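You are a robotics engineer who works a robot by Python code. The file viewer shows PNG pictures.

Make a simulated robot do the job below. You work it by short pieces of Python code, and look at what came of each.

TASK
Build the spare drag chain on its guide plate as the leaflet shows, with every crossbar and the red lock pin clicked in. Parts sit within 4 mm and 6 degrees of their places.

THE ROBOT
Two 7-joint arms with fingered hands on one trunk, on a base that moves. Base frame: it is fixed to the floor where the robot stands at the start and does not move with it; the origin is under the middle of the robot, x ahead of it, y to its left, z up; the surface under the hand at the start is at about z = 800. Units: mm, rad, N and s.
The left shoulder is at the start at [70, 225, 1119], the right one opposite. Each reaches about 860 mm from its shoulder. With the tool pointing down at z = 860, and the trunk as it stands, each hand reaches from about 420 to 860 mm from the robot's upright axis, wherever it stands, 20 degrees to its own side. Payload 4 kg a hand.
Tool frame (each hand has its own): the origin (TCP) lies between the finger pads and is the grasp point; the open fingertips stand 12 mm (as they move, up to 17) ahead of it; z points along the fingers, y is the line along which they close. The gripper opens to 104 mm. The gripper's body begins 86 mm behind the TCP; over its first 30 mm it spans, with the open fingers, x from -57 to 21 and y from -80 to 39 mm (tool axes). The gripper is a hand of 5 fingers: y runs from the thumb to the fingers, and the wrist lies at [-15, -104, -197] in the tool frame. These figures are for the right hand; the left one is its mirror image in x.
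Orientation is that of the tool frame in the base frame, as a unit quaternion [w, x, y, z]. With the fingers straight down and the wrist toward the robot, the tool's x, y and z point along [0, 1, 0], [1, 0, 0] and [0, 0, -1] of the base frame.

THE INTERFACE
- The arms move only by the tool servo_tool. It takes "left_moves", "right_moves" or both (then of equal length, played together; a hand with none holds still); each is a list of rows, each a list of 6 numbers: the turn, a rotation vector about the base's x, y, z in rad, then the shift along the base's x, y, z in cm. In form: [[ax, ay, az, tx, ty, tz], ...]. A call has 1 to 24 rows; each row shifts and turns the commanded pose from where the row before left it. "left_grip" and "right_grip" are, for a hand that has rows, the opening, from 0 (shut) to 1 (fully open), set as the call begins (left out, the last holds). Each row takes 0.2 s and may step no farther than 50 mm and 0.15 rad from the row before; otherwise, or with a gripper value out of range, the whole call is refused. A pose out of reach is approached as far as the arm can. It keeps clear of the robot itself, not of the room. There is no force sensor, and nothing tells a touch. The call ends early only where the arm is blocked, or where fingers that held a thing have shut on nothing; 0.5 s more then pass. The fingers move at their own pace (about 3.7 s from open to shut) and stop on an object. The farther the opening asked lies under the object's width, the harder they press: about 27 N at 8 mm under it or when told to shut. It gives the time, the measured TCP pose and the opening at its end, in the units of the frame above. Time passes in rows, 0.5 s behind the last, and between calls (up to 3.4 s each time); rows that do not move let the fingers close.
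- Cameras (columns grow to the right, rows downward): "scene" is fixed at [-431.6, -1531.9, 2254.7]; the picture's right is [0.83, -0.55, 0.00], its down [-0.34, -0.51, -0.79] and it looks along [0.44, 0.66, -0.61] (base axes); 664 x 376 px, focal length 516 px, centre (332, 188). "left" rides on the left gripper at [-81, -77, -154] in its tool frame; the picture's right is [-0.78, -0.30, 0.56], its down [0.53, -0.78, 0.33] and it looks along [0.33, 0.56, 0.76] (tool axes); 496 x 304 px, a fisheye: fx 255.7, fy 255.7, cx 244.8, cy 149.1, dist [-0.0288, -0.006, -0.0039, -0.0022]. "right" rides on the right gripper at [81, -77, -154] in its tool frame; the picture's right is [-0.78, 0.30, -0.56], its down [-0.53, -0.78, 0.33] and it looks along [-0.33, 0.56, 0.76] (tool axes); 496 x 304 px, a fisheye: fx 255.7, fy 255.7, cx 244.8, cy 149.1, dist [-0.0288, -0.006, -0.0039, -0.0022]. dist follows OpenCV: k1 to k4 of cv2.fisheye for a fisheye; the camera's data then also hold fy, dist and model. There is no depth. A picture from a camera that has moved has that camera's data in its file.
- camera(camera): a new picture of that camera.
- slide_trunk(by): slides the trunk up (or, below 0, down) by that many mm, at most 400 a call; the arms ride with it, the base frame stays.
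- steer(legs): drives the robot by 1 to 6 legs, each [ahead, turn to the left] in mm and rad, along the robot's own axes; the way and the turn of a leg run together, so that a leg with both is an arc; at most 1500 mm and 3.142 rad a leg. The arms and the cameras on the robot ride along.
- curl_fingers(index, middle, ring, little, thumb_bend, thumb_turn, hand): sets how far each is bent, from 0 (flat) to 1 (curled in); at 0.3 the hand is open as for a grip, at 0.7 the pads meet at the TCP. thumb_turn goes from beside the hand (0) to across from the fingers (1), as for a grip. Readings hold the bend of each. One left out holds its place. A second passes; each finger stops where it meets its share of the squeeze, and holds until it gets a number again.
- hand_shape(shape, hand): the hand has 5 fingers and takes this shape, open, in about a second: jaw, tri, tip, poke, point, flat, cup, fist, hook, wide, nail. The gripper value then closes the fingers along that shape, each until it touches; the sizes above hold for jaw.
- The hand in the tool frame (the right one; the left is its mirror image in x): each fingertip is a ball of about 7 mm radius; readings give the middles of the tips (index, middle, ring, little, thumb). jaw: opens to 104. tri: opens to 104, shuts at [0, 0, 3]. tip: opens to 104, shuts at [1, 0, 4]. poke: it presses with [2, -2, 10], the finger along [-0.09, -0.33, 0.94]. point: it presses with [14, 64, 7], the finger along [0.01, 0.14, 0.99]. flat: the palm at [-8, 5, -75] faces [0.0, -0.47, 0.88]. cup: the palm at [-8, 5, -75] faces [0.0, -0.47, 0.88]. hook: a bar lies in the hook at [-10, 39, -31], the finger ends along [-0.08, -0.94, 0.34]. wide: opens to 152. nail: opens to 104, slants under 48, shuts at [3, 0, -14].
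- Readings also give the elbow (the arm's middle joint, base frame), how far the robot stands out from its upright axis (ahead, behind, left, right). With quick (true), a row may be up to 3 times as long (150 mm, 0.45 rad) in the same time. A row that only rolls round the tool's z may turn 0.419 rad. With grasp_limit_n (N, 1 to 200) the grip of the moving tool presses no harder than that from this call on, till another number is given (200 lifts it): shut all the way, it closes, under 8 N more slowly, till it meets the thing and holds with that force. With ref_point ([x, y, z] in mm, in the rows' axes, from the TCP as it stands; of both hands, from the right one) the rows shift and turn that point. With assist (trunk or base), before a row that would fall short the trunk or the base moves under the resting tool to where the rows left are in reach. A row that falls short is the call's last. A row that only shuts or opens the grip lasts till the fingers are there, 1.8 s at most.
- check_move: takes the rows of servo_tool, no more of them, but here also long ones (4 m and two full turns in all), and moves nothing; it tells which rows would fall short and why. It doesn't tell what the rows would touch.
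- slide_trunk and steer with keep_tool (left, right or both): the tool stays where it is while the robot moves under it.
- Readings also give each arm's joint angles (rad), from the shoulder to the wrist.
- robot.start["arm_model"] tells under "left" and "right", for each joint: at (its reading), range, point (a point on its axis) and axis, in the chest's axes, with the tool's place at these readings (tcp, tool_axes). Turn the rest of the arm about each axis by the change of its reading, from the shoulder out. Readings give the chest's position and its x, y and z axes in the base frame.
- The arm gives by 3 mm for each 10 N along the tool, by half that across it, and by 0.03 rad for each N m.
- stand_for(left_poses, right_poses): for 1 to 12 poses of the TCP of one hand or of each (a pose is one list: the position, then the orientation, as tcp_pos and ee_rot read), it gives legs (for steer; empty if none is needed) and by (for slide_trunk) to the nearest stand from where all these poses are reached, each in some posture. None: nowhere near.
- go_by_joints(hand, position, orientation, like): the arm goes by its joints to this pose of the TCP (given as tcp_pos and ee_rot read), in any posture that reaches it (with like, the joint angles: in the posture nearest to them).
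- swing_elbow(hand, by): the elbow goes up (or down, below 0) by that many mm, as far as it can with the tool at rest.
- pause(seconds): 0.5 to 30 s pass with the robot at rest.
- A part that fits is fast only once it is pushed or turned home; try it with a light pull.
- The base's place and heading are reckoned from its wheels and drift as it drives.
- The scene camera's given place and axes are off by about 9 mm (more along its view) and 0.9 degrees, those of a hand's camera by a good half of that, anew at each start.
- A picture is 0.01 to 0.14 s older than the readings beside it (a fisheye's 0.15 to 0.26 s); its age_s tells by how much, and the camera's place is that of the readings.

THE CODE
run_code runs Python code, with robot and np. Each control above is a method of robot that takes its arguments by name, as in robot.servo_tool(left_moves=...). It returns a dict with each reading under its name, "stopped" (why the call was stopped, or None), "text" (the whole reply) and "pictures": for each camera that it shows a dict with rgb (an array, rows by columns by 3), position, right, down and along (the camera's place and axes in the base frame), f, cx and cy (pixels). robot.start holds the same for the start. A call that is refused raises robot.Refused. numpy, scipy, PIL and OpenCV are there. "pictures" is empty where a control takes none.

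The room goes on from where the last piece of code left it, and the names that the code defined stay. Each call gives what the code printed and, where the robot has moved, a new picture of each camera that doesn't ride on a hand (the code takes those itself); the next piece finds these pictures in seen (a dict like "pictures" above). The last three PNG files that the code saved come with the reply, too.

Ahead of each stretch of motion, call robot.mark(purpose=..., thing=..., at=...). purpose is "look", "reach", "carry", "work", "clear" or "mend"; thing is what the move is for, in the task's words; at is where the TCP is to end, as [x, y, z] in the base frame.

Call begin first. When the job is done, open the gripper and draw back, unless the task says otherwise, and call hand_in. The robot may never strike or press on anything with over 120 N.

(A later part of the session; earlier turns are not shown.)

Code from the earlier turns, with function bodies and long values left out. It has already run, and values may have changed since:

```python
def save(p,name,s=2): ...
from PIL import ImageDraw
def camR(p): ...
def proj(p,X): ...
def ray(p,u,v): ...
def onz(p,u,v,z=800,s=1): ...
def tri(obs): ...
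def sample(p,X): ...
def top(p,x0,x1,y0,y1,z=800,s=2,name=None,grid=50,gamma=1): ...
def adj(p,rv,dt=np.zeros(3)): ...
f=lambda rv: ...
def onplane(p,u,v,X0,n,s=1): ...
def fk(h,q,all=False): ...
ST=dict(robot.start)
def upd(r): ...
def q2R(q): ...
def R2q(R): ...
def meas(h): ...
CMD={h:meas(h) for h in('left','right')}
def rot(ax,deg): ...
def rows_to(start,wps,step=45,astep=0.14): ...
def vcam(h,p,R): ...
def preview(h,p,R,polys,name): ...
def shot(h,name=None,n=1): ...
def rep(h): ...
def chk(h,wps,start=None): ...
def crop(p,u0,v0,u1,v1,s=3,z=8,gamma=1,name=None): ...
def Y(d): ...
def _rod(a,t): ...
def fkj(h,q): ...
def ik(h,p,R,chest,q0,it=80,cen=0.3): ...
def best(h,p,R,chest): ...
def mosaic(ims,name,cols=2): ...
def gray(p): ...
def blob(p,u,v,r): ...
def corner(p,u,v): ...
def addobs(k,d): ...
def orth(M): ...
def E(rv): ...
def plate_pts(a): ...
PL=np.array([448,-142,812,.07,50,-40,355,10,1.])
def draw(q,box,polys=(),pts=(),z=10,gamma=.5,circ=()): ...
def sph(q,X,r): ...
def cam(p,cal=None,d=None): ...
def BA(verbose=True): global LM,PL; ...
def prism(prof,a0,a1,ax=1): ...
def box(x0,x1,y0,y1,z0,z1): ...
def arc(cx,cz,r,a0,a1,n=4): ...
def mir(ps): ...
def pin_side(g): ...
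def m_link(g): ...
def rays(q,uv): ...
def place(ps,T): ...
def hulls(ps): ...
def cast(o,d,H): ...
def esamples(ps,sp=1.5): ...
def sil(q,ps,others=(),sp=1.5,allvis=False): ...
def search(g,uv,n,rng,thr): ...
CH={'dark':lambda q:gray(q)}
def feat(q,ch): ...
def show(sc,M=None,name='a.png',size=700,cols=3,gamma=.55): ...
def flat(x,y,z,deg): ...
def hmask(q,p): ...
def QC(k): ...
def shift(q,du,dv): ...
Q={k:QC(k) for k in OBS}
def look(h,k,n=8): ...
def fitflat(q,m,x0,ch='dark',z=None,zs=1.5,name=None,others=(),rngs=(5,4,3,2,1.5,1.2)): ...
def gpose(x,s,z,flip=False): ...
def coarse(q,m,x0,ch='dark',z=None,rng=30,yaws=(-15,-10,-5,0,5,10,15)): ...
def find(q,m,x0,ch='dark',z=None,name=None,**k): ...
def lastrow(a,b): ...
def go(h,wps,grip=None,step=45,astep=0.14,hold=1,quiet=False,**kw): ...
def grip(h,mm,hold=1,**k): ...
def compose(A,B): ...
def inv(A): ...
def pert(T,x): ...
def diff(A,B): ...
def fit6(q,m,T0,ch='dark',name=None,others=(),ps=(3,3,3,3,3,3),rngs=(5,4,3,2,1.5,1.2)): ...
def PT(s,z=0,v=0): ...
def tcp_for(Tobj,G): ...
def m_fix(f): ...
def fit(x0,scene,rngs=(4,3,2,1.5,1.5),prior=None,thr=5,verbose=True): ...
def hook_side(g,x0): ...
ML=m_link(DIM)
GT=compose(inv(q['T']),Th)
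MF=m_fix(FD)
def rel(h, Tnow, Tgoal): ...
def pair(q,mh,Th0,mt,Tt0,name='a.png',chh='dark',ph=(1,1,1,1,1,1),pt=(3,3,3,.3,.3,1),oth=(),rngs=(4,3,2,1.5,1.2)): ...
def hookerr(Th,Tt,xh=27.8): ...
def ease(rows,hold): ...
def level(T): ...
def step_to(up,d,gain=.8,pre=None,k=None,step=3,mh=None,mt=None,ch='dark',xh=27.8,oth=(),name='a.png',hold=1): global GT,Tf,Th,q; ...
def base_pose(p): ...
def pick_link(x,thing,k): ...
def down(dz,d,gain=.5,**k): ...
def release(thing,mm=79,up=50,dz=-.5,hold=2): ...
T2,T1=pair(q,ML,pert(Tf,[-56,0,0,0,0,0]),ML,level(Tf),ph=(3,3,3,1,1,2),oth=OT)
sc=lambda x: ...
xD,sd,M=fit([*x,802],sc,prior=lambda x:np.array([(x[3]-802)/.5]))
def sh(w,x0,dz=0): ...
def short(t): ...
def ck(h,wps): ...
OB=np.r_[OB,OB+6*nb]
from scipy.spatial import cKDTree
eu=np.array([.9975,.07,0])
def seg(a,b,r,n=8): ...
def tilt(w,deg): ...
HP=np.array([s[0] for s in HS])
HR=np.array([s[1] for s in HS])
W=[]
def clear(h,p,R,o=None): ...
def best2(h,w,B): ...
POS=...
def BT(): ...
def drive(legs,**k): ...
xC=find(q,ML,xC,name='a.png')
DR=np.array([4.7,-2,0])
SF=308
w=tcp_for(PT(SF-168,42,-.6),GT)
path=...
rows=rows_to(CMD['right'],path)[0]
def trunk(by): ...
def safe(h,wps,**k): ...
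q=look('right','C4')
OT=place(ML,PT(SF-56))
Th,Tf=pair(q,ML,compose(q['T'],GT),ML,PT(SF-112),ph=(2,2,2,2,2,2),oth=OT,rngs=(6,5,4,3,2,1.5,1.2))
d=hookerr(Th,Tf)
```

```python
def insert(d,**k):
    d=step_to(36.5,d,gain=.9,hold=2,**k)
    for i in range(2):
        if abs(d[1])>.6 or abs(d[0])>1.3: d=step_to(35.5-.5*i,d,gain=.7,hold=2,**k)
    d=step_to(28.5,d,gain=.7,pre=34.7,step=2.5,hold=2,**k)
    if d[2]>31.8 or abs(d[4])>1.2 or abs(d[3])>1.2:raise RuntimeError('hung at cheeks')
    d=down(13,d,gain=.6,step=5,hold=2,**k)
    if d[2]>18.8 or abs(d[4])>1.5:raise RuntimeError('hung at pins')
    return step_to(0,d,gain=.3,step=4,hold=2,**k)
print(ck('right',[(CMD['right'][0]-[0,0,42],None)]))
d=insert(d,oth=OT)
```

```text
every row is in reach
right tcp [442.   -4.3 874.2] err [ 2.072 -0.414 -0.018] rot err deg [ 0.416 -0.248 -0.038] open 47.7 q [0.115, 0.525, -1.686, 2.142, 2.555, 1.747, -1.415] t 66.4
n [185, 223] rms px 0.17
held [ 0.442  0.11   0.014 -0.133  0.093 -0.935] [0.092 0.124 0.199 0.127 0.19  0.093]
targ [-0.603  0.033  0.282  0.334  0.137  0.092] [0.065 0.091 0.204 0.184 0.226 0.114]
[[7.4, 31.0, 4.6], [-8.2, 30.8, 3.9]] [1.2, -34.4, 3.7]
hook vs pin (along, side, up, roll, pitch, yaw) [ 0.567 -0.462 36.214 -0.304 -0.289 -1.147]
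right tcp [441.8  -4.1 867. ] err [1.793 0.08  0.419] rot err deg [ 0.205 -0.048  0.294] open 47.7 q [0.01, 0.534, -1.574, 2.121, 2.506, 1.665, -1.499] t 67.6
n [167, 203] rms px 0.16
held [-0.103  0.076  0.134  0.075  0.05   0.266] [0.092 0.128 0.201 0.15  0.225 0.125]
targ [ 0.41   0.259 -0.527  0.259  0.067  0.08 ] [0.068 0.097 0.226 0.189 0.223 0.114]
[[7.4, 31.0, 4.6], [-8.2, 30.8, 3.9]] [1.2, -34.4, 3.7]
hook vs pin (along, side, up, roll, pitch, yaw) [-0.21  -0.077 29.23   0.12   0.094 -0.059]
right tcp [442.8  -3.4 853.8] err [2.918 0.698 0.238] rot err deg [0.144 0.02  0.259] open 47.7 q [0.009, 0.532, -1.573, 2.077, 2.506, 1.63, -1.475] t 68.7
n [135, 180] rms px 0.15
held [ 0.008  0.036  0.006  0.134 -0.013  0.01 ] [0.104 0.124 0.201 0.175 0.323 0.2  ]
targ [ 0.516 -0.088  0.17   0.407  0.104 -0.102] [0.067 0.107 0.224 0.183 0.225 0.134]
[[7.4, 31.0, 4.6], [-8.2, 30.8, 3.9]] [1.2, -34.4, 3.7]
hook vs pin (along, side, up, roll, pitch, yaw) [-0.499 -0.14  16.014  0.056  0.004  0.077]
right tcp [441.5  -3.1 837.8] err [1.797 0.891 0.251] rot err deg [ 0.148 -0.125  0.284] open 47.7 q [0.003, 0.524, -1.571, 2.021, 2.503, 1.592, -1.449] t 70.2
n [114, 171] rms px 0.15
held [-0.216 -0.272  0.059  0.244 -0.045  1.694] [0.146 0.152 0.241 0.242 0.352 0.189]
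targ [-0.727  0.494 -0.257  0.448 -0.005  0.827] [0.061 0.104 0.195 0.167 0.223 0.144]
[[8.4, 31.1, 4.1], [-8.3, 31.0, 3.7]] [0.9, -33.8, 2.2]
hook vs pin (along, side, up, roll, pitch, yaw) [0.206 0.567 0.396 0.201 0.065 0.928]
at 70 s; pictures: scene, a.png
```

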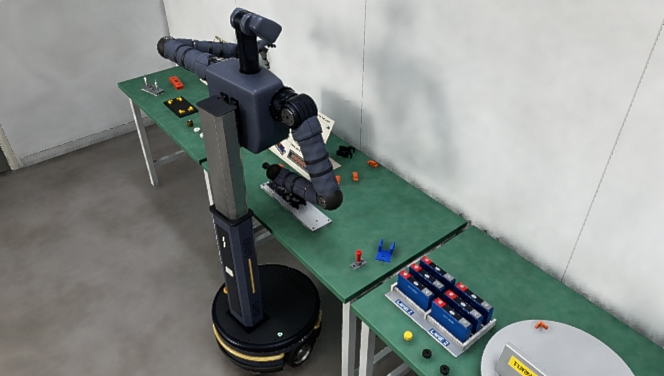

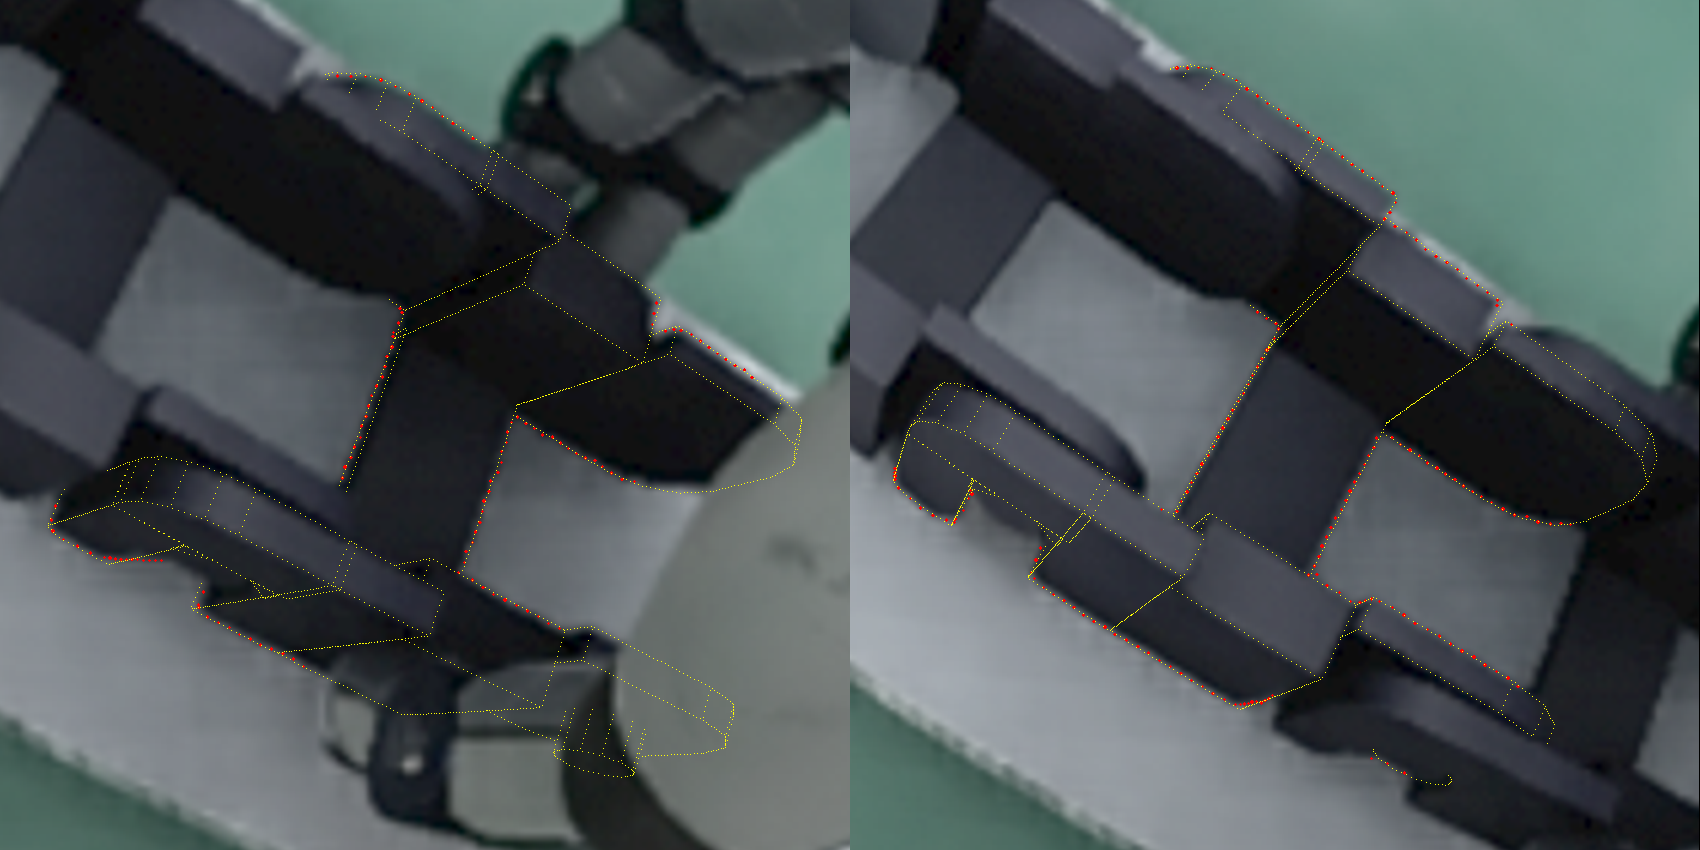

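```python
CH['light']=lambda q:-gray(q)
def cyl(x,y,r,z0,z1,n=14):return prism(arc(x,y,r,0,360-360/n,n),z0,z1,2)
PD=dict(L=362.,sf=312.,sr=4.4,sh=1.6,hr=4.3)
def m_plate(g):
    return [box(-40,g['L'],-50,50,-.3,0)],[cyl(x,y,g['sr'],0,g['sh']) for x in(-30,g['L']-10) for y in(-40,40)]+[cyl(0,0,g['hr'],0,.05)],[p+[g['sf'],0,0] for p in MF]
def plate_sc(q,T,oth,g=None):
    a,b,c=[place(m,T) for m in m_plate(g or PD)];oth=list(oth)
    return [(q,a,oth+c,'light'),(q,b,oth+c,'dark'),(q,c,oth,'dark')]
def plate_fit(q,oth,T0=None,name=None,rngs=(5,4,3,2,1.5)):
    T0=T0 or PT(0);sc=lambda x:plate_sc(q,pert(T0,x),oth)
    x,sd,M=fit(np.zeros(6),sc,rngs=rngs,prior=lambda x:x/np.array([3,3,3,.4,.4,1]));print('plate',x,sd)
    if name:overlay(sc(x),M,name)
    return pert(T0,x)
def overlay(sc,M,name,z=3.5):
    q=sc[0][0];h_,w_=q['rgb'].shape[:2];im=draw(q,(0,0,w_,h_),pts=[(m[3],(255,0,0)) for m in M] if M else [],z=z,gamma=.65);dd=ImageDraw.Draw(im)
    for q_,ps,ot,ch in sc:
        if q_['rgb'] is q['rgb']:dd.point([tuple(x) for x in sil(q_,ps,ot,.8,True)*z],fill=(255,255,0))
    im.save(name)
cur=q;oth=place(ML,Th)+place(ML,Tf)+OT
vs=[(cur,PT(0),oth),(Q['P2'],(PT(0)[0]-DR,PT(0)[1]),place(ML,T1)+place(ML,T2)),(Q['P1'],(PT(0)[0]-DR,PT(0)[1]),place(ML,T1))]
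def sc(x):
    g=dict(zip(PD,x[:5]));return sum([plate_sc(q_,pert(T,x[5+6*i:11+6*i]),o,g) for i,(q_,T,o) in enumerate(vs)],[])
x,sd,M=fit(np.r_[list(PD.values()),np.tile([-3,0,0,0,0,0],3)],sc,rngs=(5,4,3,2,1.5),prior=lambda x:x[5:]/np.tile([3,3,3,.4,.4,1],3));print(x,sd[:11]);overlay(sc(x)[:3],M[:3],'a.png')
PD=dict(zip(PD,x[:5].tolist()));TP=pert(PT(0),x[5:11]);print(diff(TP,Tf),diff(TP,Th),diff(pert(vs[1][1],x[11:17]),T1),diff(pert(vs[1][1],x[11:17]),T2))
```

```text
n [521, 58, 125, 837, 93, 177, 719, 66, 218] rms px 0.24
[355.272 305.399   4.477   2.707   4.464   1.688   2.305   0.663   0.04   -0.102  -0.08    1.627  -0.345   2.774   0.803   0.234   0.279   3.201  -0.498
   2.944   1.09   -0.161   0.365] [0.28  0.285 0.063 0.197 0.106 0.298 0.057 0.183 0.106 0.043 0.015]
[196.028  -1.233  -1.12    0.408   0.096   0.467] [140.439  -1.572  -0.6     0.609   0.159   1.395] [250.262  -1.575  -0.999  -0.463  -0.072  -0.283] [194.251  -1.185  -1.107  -0.348  -0.527  -0.385]
at 70 s; pictures: a.png
```

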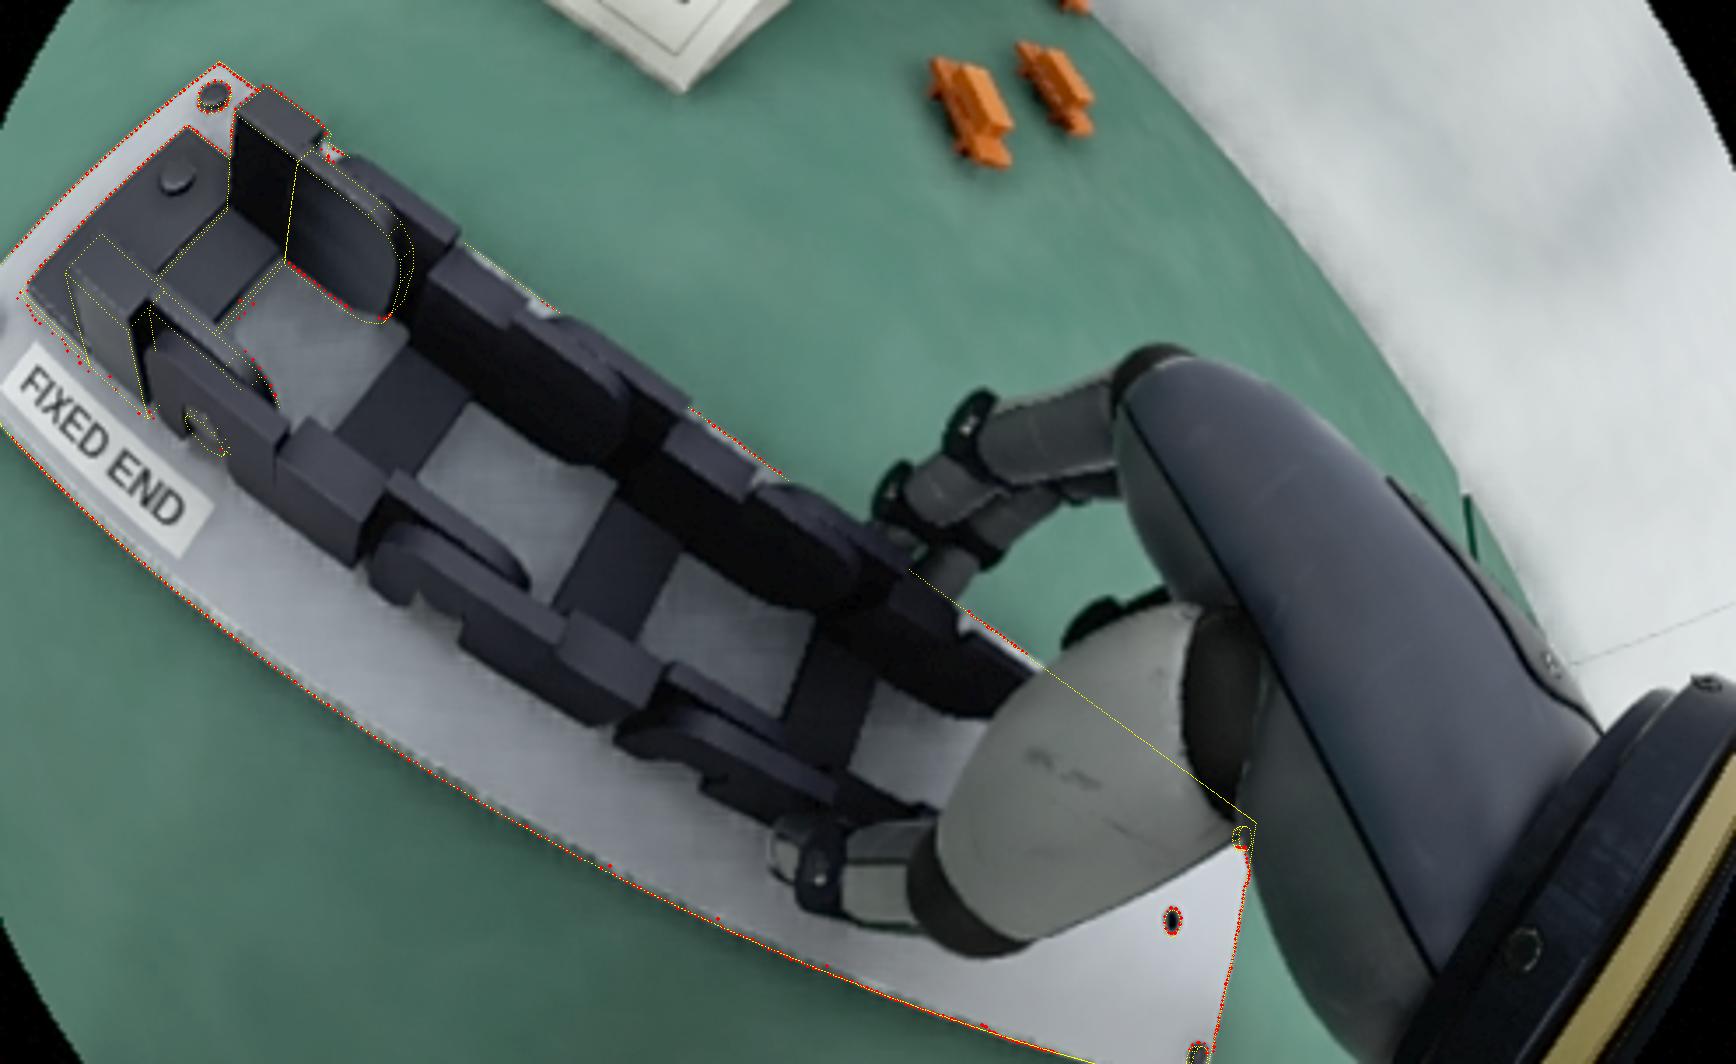

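```python
goal=pert(pert(pert(Th,[28,0,0,0,0,0]),[0,.2,-.3,0,0,-1.2]),[-28,0,0,0,0,0])
go('right',[rel('right',Th,goal)],hold=0)
release('third chain link',up=45,dz=0)
q=look('right','P3');T3,T2n=pair(q,ML,pert(Tf,[-56,0,0,0,0,0]),ML,level(Tf),ph=(3,3,3,.3,.3,2),oth=OT,name=None);hookerr(T3,T2n)
PD.update(w=50.5,L=358,sf=308,e=40.,si=10.)
def m_plate(g):
    w=g['w'];i=g['si']
    return [box(-g['e'],g['L'],-w,w,-.3,0)],[cyl(x,y,g['sr'],0,g['sh']) for x in(i-g['e'],g['L']-i) for y in(i-w,w-i)]+[cyl(0,0,g['hr'],0,.05)],[p+[g['sf'],0,0] for p in MF]
def plate_sc(q,T,oth,g=None):
    g=g or PD;a,b,c=[place(m,T) for m in m_plate(g)];oth=list(oth)
    side=place([box(-g['e']+.2,g['L']-.2,-g['w']+.2,g['w']-.2,-60,-1)],T)
    return [(q,a,oth+c+side,'light'),(q,b,oth+c,'dark'),(q,c,oth,'dark')]
vs=[(q,PT(0),[PT(SF-56),T2n,T3]),(Q['P2'],(PT(0)[0]-DR,PT(0)[1]),[T1,T2]),(Q['R2'],(PT(0)[0]-DR,PT(0)[1]),[]),(Q['R1'],(PT(0)[0]-DR,PT(0)[1]),[]),(Q['R3'],(PT(0)[0]-DR,PT(0)[1]),[])]
npd=len(PD)
def sc(x):
    g=dict(zip(PD,x[:npd]));out=[];j=npd+6*len(vs)
    for i,(q_,T,ls) in enumerate(vs):
        Tp=pert(T,x[npd+6*i:npd+6+6*i]);ms=[]
        for k in range(len(ls)):ms.append(place(ML,pert(Tp,[252-56*k+x[j],x[j+1],0,0,0,x[j+2]])));j+=3
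        out+=plate_sc(q_,Tp,sum(ms,[]),g)
        fx=out[-1][1]
        out+=[(q_,m,sum(ms[:k]+ms[k+1:],[])+fx,'dark') for k,m in enumerate(ms)]
    return out
x,sd,M=fit(np.r_[list(PD.values()),np.zeros(6*len(vs)+15)],sc,rngs=(5,4,3,2,1.5),prior=lambda x:x[npd:npd+6*len(vs)]/np.tile([3,3,3,.4,.4,1],len(vs)))
print(dict(zip(PD,x[:npd].round(2).tolist())));print(x[npd:-15].reshape(-1,6));print(x[-15:].reshape(-1,3));overlay(sc(x)[:6],M[:6],'a.png');xP=x
```

```text
right tcp [441.1  -3.5 837.6] err [2.081 0.603 0.343] rot err deg [ 0.084 -0.218  0.428] open 47.4 q [-0.002, 0.52, -1.567, 2.018, 2.499, 1.599, -1.44] t 70.6
right tcp [442.5  -3.7 882.5] err [3.481 0.403 0.243] rot err deg [ 0.001 -0.14   0.344] open 80.7 q [-0.051, 0.527, -1.513, 2.166, 2.47, 1.684, -1.559] t 73.7
n [210, 170] rms px 0.15
held [ 0.616  1.182  0.622 -0.039 -0.09  -0.782] [0.13  0.099 0.236 0.151 0.21  0.102]
targ [ 0.45   0.09   0.092  0.375  0.114 -0.376] [0.069 0.117 0.277 0.163 0.231 0.136]
hook vs pin (along, side, up, roll, pitch, yaw) [-0.042  0.526  0.517  0.035 -0.21  -0.406]
n [248, 49, 163, 189, 175, 208, 292, 94, 177, 175, 207, 610, 68, 0, 748, 72, 0, 778, 79, 175] rms px 0.15
{'L': 357.27, 'sf': 307.34, 'sr': 4.56, 'sh': 2.34, 'hr': 4.57, 'w': 49.61, 'e': 39.58, 'si': 9.89}
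[[ 2.459  2.109  1.517  0.385  0.446 -0.438]
 [ 0.067 -0.718  1.792  0.357  0.274  0.192]
 [-1.099  0.316  1.599 -0.12   0.047 -0.017]
 [-1.027  0.376  2.161 -0.196 -0.099  0.015]
 [-1.897  0.1    2.05  -0.287  0.026 -0.144]]
[[-0.379  0.072 -0.005]
 [-0.292  0.278  0.331]
 [-0.201  0.526 -0.1  ]
 [-0.217 -0.857 -0.228]
 [-0.225 -0.521 -0.449]]
at 74 s; pictures: scene, a.png
```

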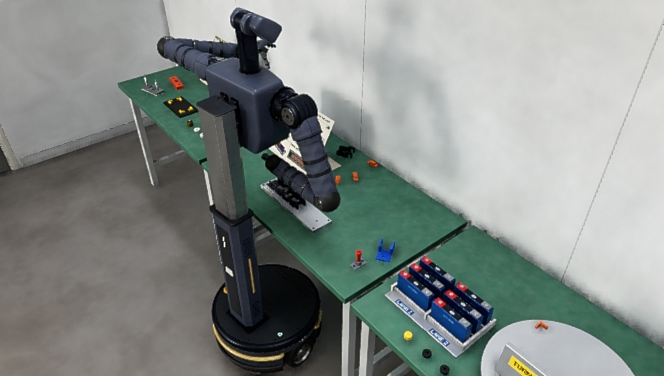

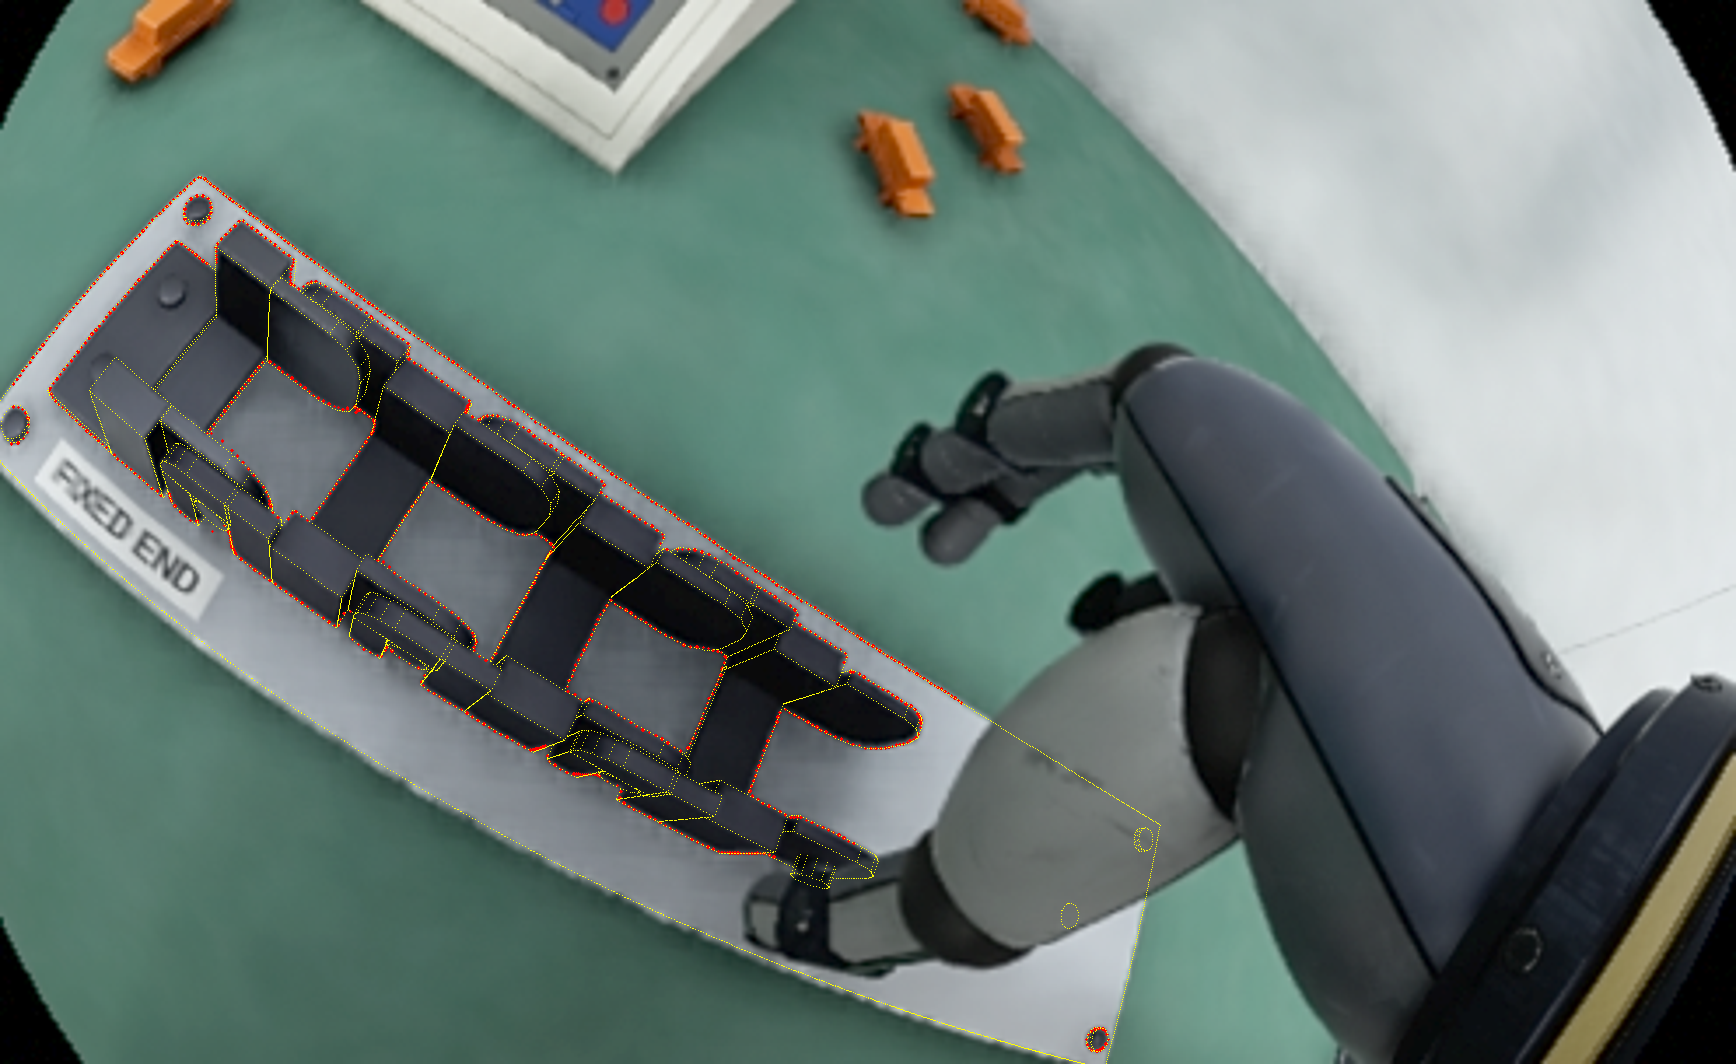

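```python
PD=dict(zip(PD,xP[:npd].tolist()));TP=pert(PT(0),xP[npd:npd+6]);LK=[np.array([252-56*k,0,0])+xP[-15:].reshape(-1,3)[k] for k in range(3)];print(LK)
PL[:3]=pert(TP,[100,0,0,0,0,0])[0];PL[3]=np.arctan2(TP[1][1,0],TP[1][0,0])-np.pi/2+.002;PL[:3]=PT(-100)[0];print(PL[:4])
KD=cKDTree(np.r_[OB,W]+DR)
def clear(h,p,R,o=None):
    X=np.array(p)+(HP*([1,1,1] if h=='right' else [-1,1,1]))@R.T;r=HR
    out=[(KD.query(X)[0]-r).min(),(959-X@eu-r).min()]
    if o is not None:
        A=np.array([s[0] for s in seg(o[3],o[4],0,12)]);out.append((KD.query(A)[0]-46).min())
    return np.round(out)
def pathclear(h,wps,start=None):
    p,R=start or CMD[h];out=[]
    for r_ in rows_to((p,R),[w_[:2] for w_ in wps],20,.07)[0]:
        p=p+np.array(r_[3:])*10;R=E(r_[:3])@R;out.append(clear(h,p,R))
    return np.min(out,0)
xD1=np.r_[xD[:2]+DR[:2],xD[2]];gD=tilt(gpose(xD1,6,22.5,True),20)
path=[(CMD['right'][0]+[60,-30,15],Y(8)),(np.array([770,-10,900.]),rot('z',-5)@gD[1]),(gD[0]+[-2,-110,65],gD[1]),(gD[0]+[0,0,40],gD[1]),gD]
print(pathclear('right',path));rows=rows_to(CMD['right'],path)[0];print(len(rows),robot.check_move(right_moves=rows)['text'])
```

```text
[array([251.621,   0.072,  -0.005]), array([195.708,   0.278,   0.331]), array([139.799,   0.526,  -0.1  ])]
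[ 447.629 -147.52   815.03     0.065]
[13. 15.]
16 right hand would fall short: row 4, 5, 6, 7, 8, 9, 10, 11, 12 (row 4: joint 5 at its end (1 is at the shoulder); short by 16.0 mm and 0.035 rad; another posture of the arm reaches the last pose; with assist the robot looks for a place from which the rows are in reach)
right fingertips at the last pose, as now bent (base frame): [[889.0, 235.0, 826.0], [900.0, 222.0, 820.0], [880.0, 160.0, 870.0], [886.0, 150.0, 872.0], [820.0, 169.0, 823.0]]
at 74 s; pictures: scene
```

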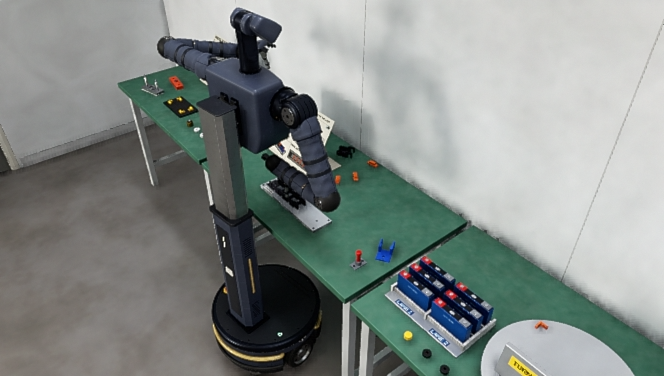

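```python
def CH_T():return np.array(ST['chest position'],float),np.array(ST['chest axes'],float).T
def ikw(h,w,q0,C=None,**k):
    C=C or CH_T();l=compose(inv(C),w);o=ik(h,l[0],l[1],np.zeros(3),q0,**k);return o[0],o[1],o[2],C[0]+C[1]@o[3],C[0]+C[1]@o[4]
def jpath(h,q0,q1,n=9):
    C=CH_T()
    for t in np.linspace(0,1,n):
        qq=np.array(q0)*(1-t)+np.array(q1)*t;T,R,J,ps=fkj(h,qq);w=compose(C,(T,R));o=(0,0,0,C[0]+C[1]@ps[3],C[0]+C[1]@ps[5])
        print('  ',w[0].round(),'z axis',w[1][:,2].round(2),'yaw %.0f'%np.degrees(np.arctan2(w[1][1,1],w[1][0,1])),clear(h,*w,o),o[3].round())
qn=ST['right_joint angles'];print(compose(CH_T(),fk('right',qn))[0],meas('right')[0])
for w in[(np.array([740,-70,910.]),rot('z',5)@gD[1]),(np.array([700,-110,910.]),rot('z',15)@gD[1])]:
    o=ikw('right',w,[.5,.4,-1.3,1.3,1.3,-.6,-.4]);print(o);jpath('right',qn,o[0])
    print(pathclear('right',path[2:],w))
for w in path[2:]:o=ikw('right',w,o[0]);print(o[0],'%.1f %.2f'%o[1:3],clear('right',*w,o))
```

```text
[441.624  -4.431 883.152] [442.5  -3.7 882.5]
(array([ 0.498,  0.955, -1.051,  1.699,  1.312, -0.578,  0.011]), np.float64(1.998929500287689e-13), np.float64(0.8143162320713933), array([ 523.589, -415.358, 1199.585]), array([ 719.967, -201.031, 1090.188]))
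   [442.  -4. 883.] z axis [ 0.   -0.02 -1.  ] yaw 4 [159. 451. 339.] [ 384. -331. 1080.]
   [520.  33. 896.] z axis [ 0.21  0.24 -0.95] yaw 3 [ 96. 377. 300.] [ 408. -342. 1088.]
   [580.  63. 922.] z axis [ 0.32  0.47 -0.82] yaw 4 [ 54. 319. 265.] [ 430. -353. 1098.]
   [619.  85. 948.] z axis [ 0.32  0.64 -0.7 ] yaw 9 [ 28. 281. 239.] [ 451. -364. 1111.]
   [641.  94. 961.] z axis [ 0.22  0.73 -0.65] yaw 18 [ 14. 257. 223.] [ 470. -374. 1126.]
   [657.  86. 958.] z axis [ 0.08  0.73 -0.67] yaw 30 [  7. 237. 222.] [ 487. -385. 1142.]
   [676.  57. 942.] z axis [-0.06  0.64 -0.77] yaw 41 [ 30. 211. 234.] [ 502. -395. 1160.]
   [704.   5. 922.] z axis [-0.16  0.47 -0.87] yaw 45 [ 90. 181. 258.] [ 514. -405. 1180.]
   [740. -70. 910.] z axis [-0.23  0.25 -0.94] yaw 43 [174. 147. 289.] [ 524. -415. 1200.]
[13. 15.]
(array([ 0.395,  1.058, -0.981,  1.74 ,  1.575, -0.627, -0.375]), np.float64(1.4699087927014516e-13), np.float64(0.7737681655186381), array([ 499.634, -440.579, 1216.172]), array([ 703.02 , -242.516, 1090.186]))
   [442.  -4. 883.] z axis [ 0.   -0.02 -1.  ] yaw 4 [159. 451. 339.] [ 384. -331. 1080.]
   [513.  25. 889.] z axis [ 0.18  0.21 -0.96] yaw 5 [102. 383. 302.] [ 405. -346. 1090.]
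   [570.  48. 906.] z axis [ 0.27  0.4  -0.87] yaw 8 [ 64. 329. 272.] [ 425. -361. 1103.]
   [610.  62. 924.] z axis [ 0.28  0.55 -0.79] yaw 14 [ 41. 290. 250.] [ 443. -376. 1117.]
   [635.  64. 935.] z axis [ 0.21  0.64 -0.74] yaw 23 [ 31. 266. 242.] [ 459. -390. 1134.]
   [650.  51. 935.] z axis [ 0.09  0.65 -0.76] yaw 34 [ 38. 246. 248.] [ 473. -403. 1153.]
   [664.  18. 926.] z axis [-0.05  0.57 -0.82] yaw 45 [ 65. 226. 267.] [ 484. -416. 1173.]
   [681. -36. 915.] z axis [-0.17  0.41 -0.89] yaw 51 [117. 207. 296.] [ 493. -429. 1194.]
   [ 700. -110.  910.] z axis [-0.27  0.2  -0.94] yaw 53 [189. 185. 332.] [ 500. -441. 1216.]
[13. 15.]
[ 0.791  0.41  -1.154  1.11   1.207 -0.625  0.106] 0.0 0.81 [ 63.  24. 145.]
[ 0.866  0.052 -1.204  0.683  1.236 -0.538  0.03 ] 0.0 0.45 [19. 15. 57.]
[ 0.853 -0.123 -1.011  0.302  1.421 -0.493 -0.427] 0.0 0.27 [39. 15. 56.]
at 74 s; pictures: none, as the robot has not moved
```

```python
gD=tilt(gpose(xD1,6,22.5,True),24)
tail=[(gD[0]+[-12,-125,50],gD[1]),(gD[0]+[0,0,32],gD[1])]
print(pathclear('right',tail[1:]+[gD],tail[0]),ikw('right',gD,o[0])[:3])
for pm in([590,-60,900],[590,-110,900]):
  for yw,tl in[(25,15),(38,24),(50,24),(60,15)]:
    path=[(CMD['right'][0]+[25,-15,10],Y(8)),tilt((np.array(pm,float),Y(yw)),tl),(np.array([760,-30,890.]),gD[1])]+tail
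    rows=rows_to(CMD['right'],path)[0];print(pm,yw,tl,pathclear('right',path),len(rows),short(robot.check_move(right_moves=rows)['text'])[:150])
```

```text
[23. 13.] (array([ 0.885, -0.186, -0.771,  0.125,  1.478, -0.542, -0.692]), np.float64(2.5441627949039582), np.float64(0.09007765876930125))
[590, -60, 900] 25 15 [23. 13.] 14 every row is in reach
[590, -60, 900] 38 24 [23. 13.] 16 every row is in reach
[590, -60, 900] 50 24 [23. 13.] 17 every row is in reach
[590, -60, 900] 60 15 [23. 13.] 18 every row is in reach
[590, -110, 900] 25 15 [23. 13.] 16 every row is in reach
[590, -110, 900] 38 24 [23. 13.] 17 every row is in reach
[590, -110, 900] 50 24 [23. 13.] 18 every row is in reach
[590, -110, 900] 60 15 [23. 13.] 19 every row is in reach
at 74 s; pictures: scene
```

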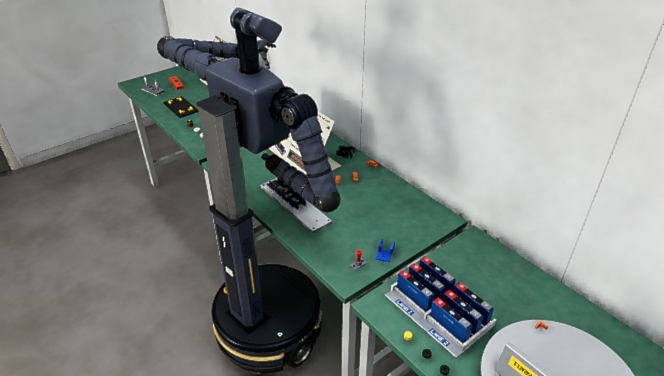

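```python
path=[(CMD['right'][0]+[25,-15,10],Y(8)),tilt((np.array([590,-65,900.]),Y(36)),22),(np.array([760,-30,890.]),gD[1]),tail[0]+(35,)]
robot.mark(purpose='reach',thing='fourth chain link',at=gD[0].tolist())
safe('right',path,hold=2,grip=.71);print(ST['right_elbow'],ST['chest position'],ST['right_fingertips'])
q=look('right','D1');save(q,'b.png',3);xD1=find(q,ML,xD1,name='a.png')
```

```text
right tcp [847.1  71.9 875.2] err [ 2.858 -0.987 -0.1  ] rot err deg [-0.016 -0.149  0.036] open 74.5 q [1.168, 0.438, -1.988, 1.072, 2.313, -0.209, -0.339] t 77.7
[664.8, -247.9, 1246.8] [255.1, 24.8, 1374.4] [[8.8, 44.3, 4.3], [-9.4, 44.0, 4.2], [-24.8, -7.6, -56.0], [-36.9, -8.4, -62.6], [0.1, -44.5, 3.8]]
n [306] rms px 0.14
flat [853.604 205.912 -51.646 800.74 ] [0.136 0.27  0.116 0.339]
at 78 s; pictures: scene, b.png, a.png
```

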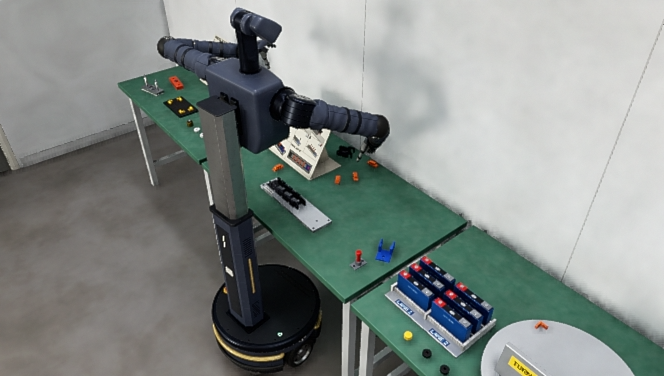

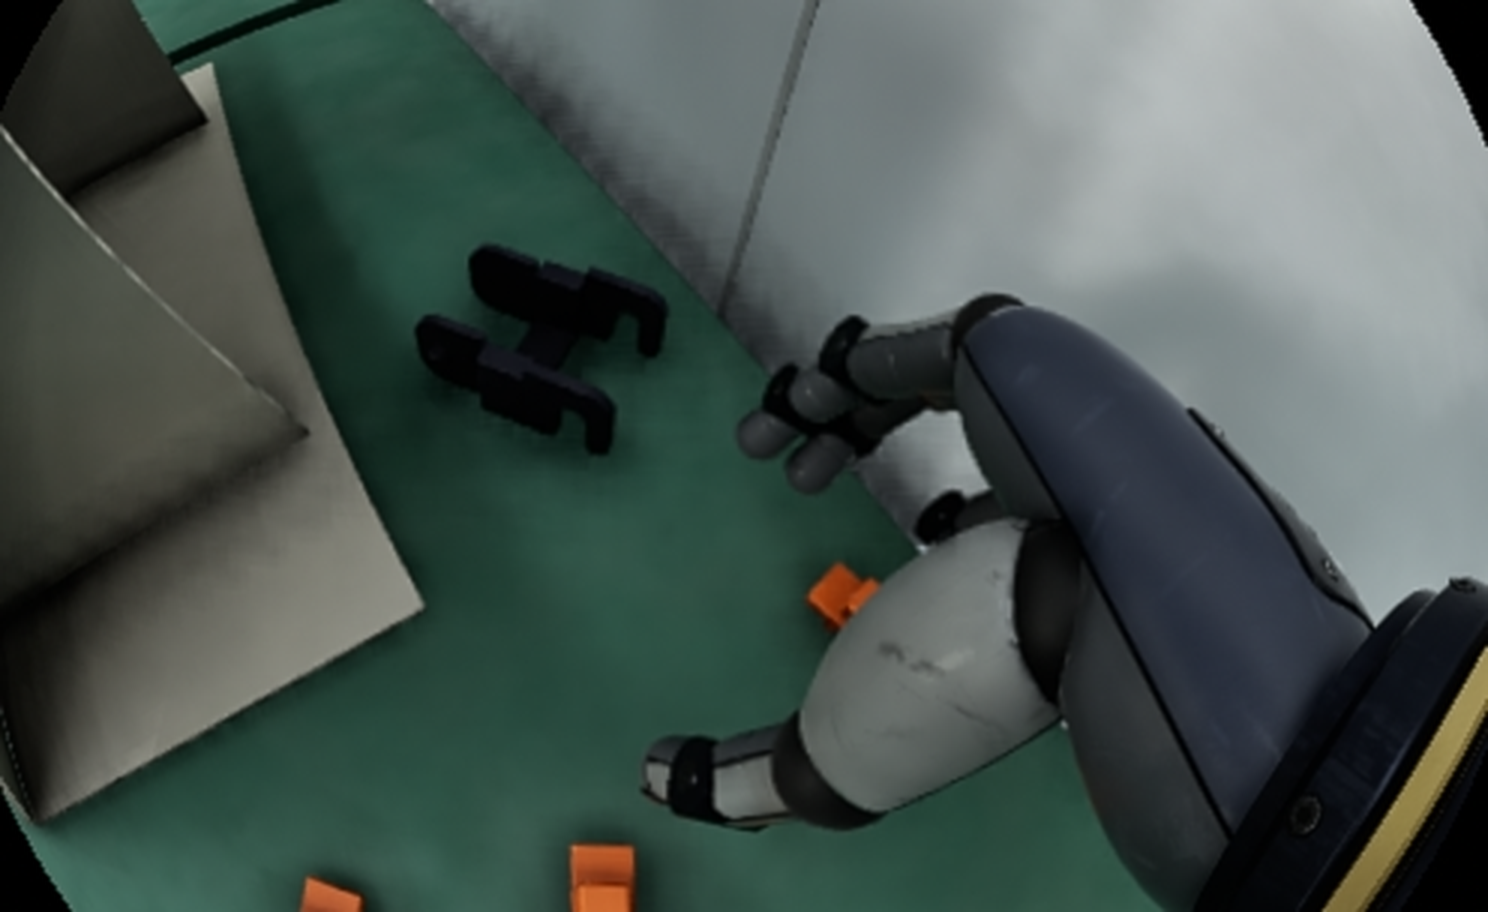

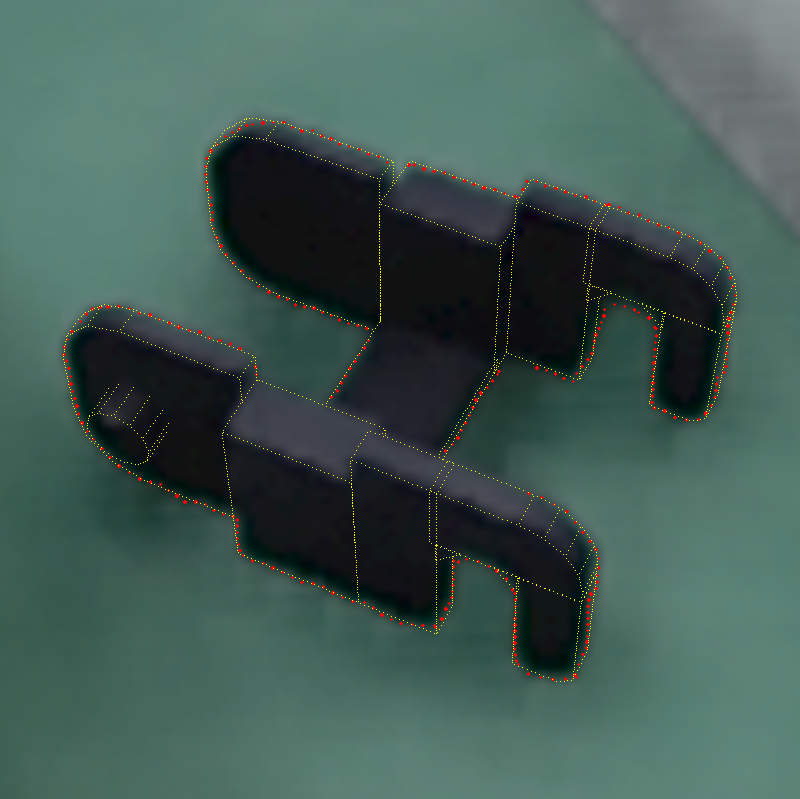

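```python
print('foot',onz(q,425,606,803,3),LM['foot']+DR,'prop',onz(q,308,433,805,3))
for uu in(950,960,970):print(uu,[onplane(q,u,v,eu*uu,eu,3).round() for u,v in[(724,310),(808,5)]])
gD=tilt(gpose(xD1,6,21.5,True),24);hv=(gD[0]+[0,0,31],gD[1])
o=ikw('right',hv,ST['right_joint angles'],cen=0);print(o,clear('right',*hv,o),pathclear('right',[hv]))
safe('right',[hv+(25,)],hold=2);print(ST['right_elbow'],ST['chest position'])
q=look('right','D2');save(q,'b.png',3);xD1=find(q,ML,xD1,name='a.png')
```

```text
foot [776.653 133.099 803.   ] [778.012 133.174 801.771] prop [760.55  214.094 805.   ]
950 [array([938., 199., 800.]), array([938., 201., 945.])]
960 [array([948., 208., 785.]), array([948., 210., 939.])]
970 [array([957., 218., 771.]), array([957., 220., 934.])]
(array([ 1.049, -0.002, -1.885,  0.511,  2.348, -0.349, -0.394]), np.float64(1.7096494835577632e-13), np.float64(0.39928517992029916), array([ 641.438, -106.807, 1204.782]), array([ 833.675,   62.74 , 1029.367])) [30. 12. 67.] [24. 12.]
right tcp [858.1 201.7 856.4] err [0.773 0.494 1.1  ] rot err deg [ 0.155 -0.108  0.101] open 74.5 q [1.047, -0.007, -1.878, 0.496, 2.36, -0.356, -0.415] t 79.6
[640.5, -108.5, 1205.1] [255.4, 24.6, 1374.8]
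n [221] rms px 0.10
flat [854.182 206.501 -51.72  801.464] [0.144 0.186 0.151 0.48 ]
at 80 s; pictures: scene, b.png, a.png
```

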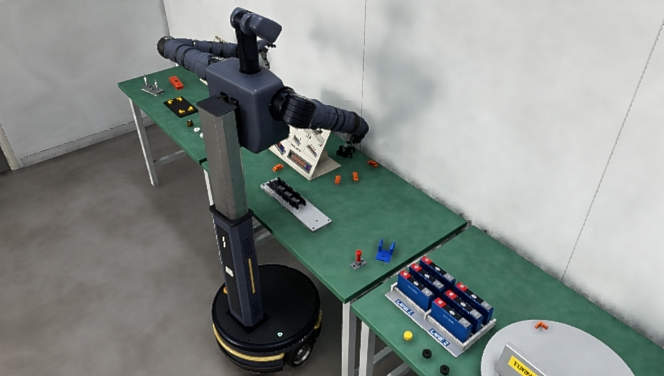

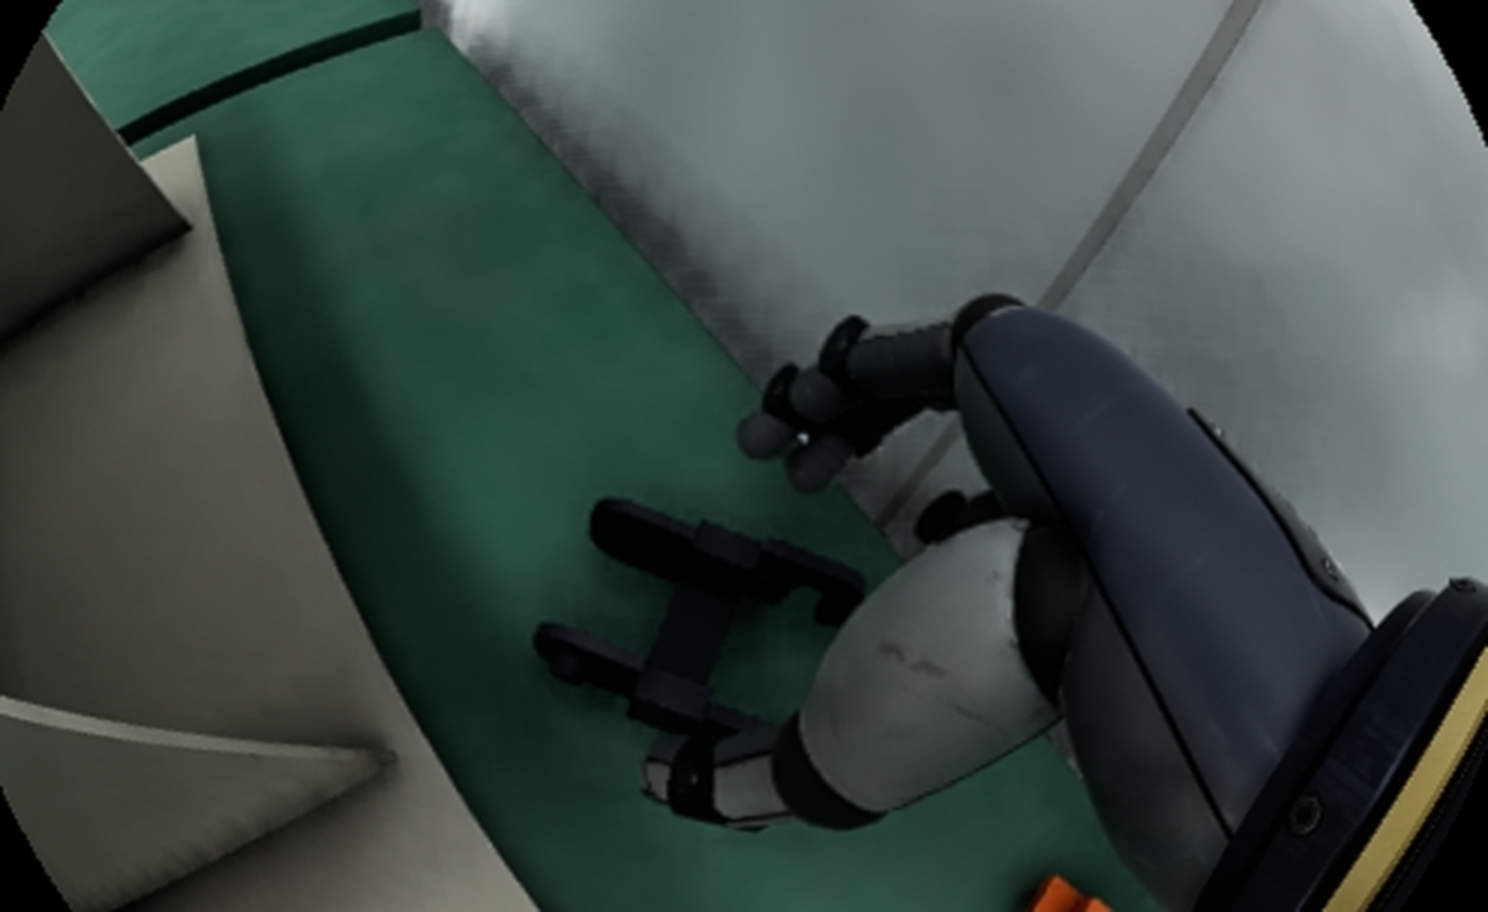

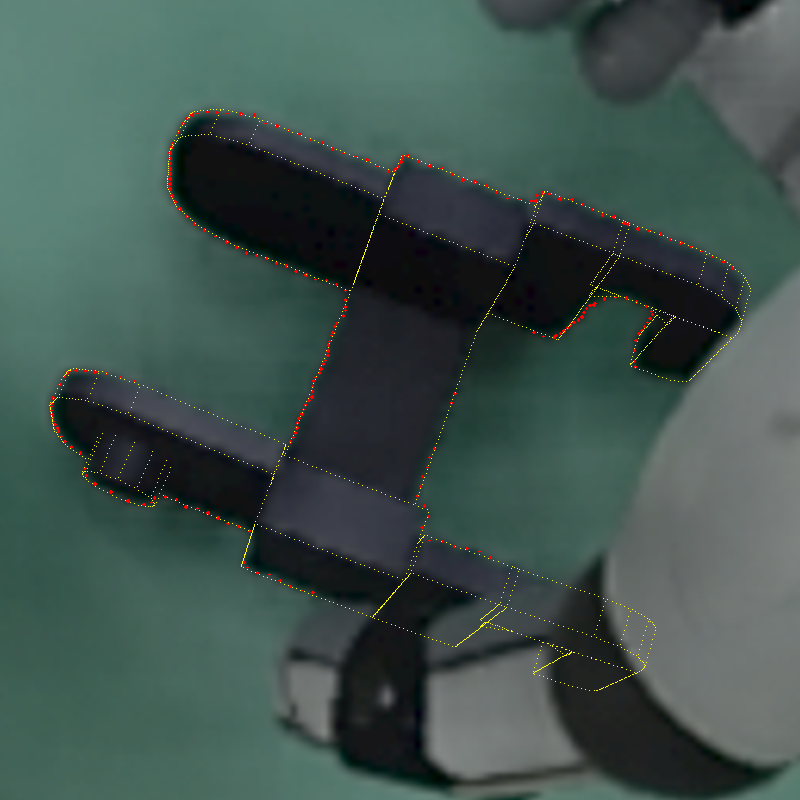

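```python
gD=tilt(gpose(xD1,6.3,20.5,True),24)
t=robot.check_move(right_moves=rows_to(CMD['right'],[gD],12)[0])['text'];print(short(t))
robot.mark(purpose='reach',thing='fourth chain link',at=gD[0].tolist())
if t.startswith('every'):go('right',[gD],step=11,hold=1)
else:trunk(-32)
print(ST['chest position'])
q=look('right','D3',4);y=find(q,ML,xD1,rng=20,yaws=(-5,0,5),name='a.png');GD=compose(inv(q['T']),flat(y[0],y[1],y[3],y[2]));print(inv(GD)[0])
if np.hypot(*(y-xD1)[:2])<4:
    grip('right',44,hold=2)
    robot.mark(purpose='carry',thing='fourth chain link',at=tcp_for(PT(84),GD)[0].tolist())
    safe('right',[(gD[0]+[0,0,10],None,10),(gD[0]+[-3,-15,25],None,22),(gD[0]+[-25,-125,62],None),(np.array([745,-60,895.]),rot('z',15)@gD[1])],hold=1)
    q=look('right','D4');T=fit6(q,ML,compose(q['T'],GD),name='a.png');GD=compose(inv(q['T']),T);save(q,'b.png',3)
```

```text
right hand would fall short: row 3 (row 3: the arm is stretched; short by 10.0 mm and 0.0 rad; the last pose is in reach with the trunk moved by -150.0 mm; with assist the robot looks for a place from which the rows are in reach)
None [254.0, 25.1, 1342.8]
[254.0, 25.1, 1342.8]
n [166] rms px 0.11
flat [853.65  205.65  -51.499 801.531] [0.157 0.207 0.224 0.485]
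[ 5.823  0.212 22.169]
grip None 45.8 [[8.7, 30.6, 4.1], [-9.1, 30.8, 4.7], [-24.4, -7.1, -62.1], [-36.7, -6.8, -66.9], [0.1, -32.9, 2.8]] 82.2
right tcp [746.7 -60.7 895.3] err [ 1.7 -0.7  0.3] rot err deg [0.447 0.294 0.182] open 47.5 q [1.169, 0.942, -1.888, 1.581, 2.206, -0.389, -0.597] t 85.1
n [223] rms px 0.20
fit6 [ 0.474 -1.17  -0.465 -0.563 -0.96  -0.389] [0.049 0.109 0.228 0.131 0.231 0.091]
at 85 s; pictures: scene, a.png, b.png
```

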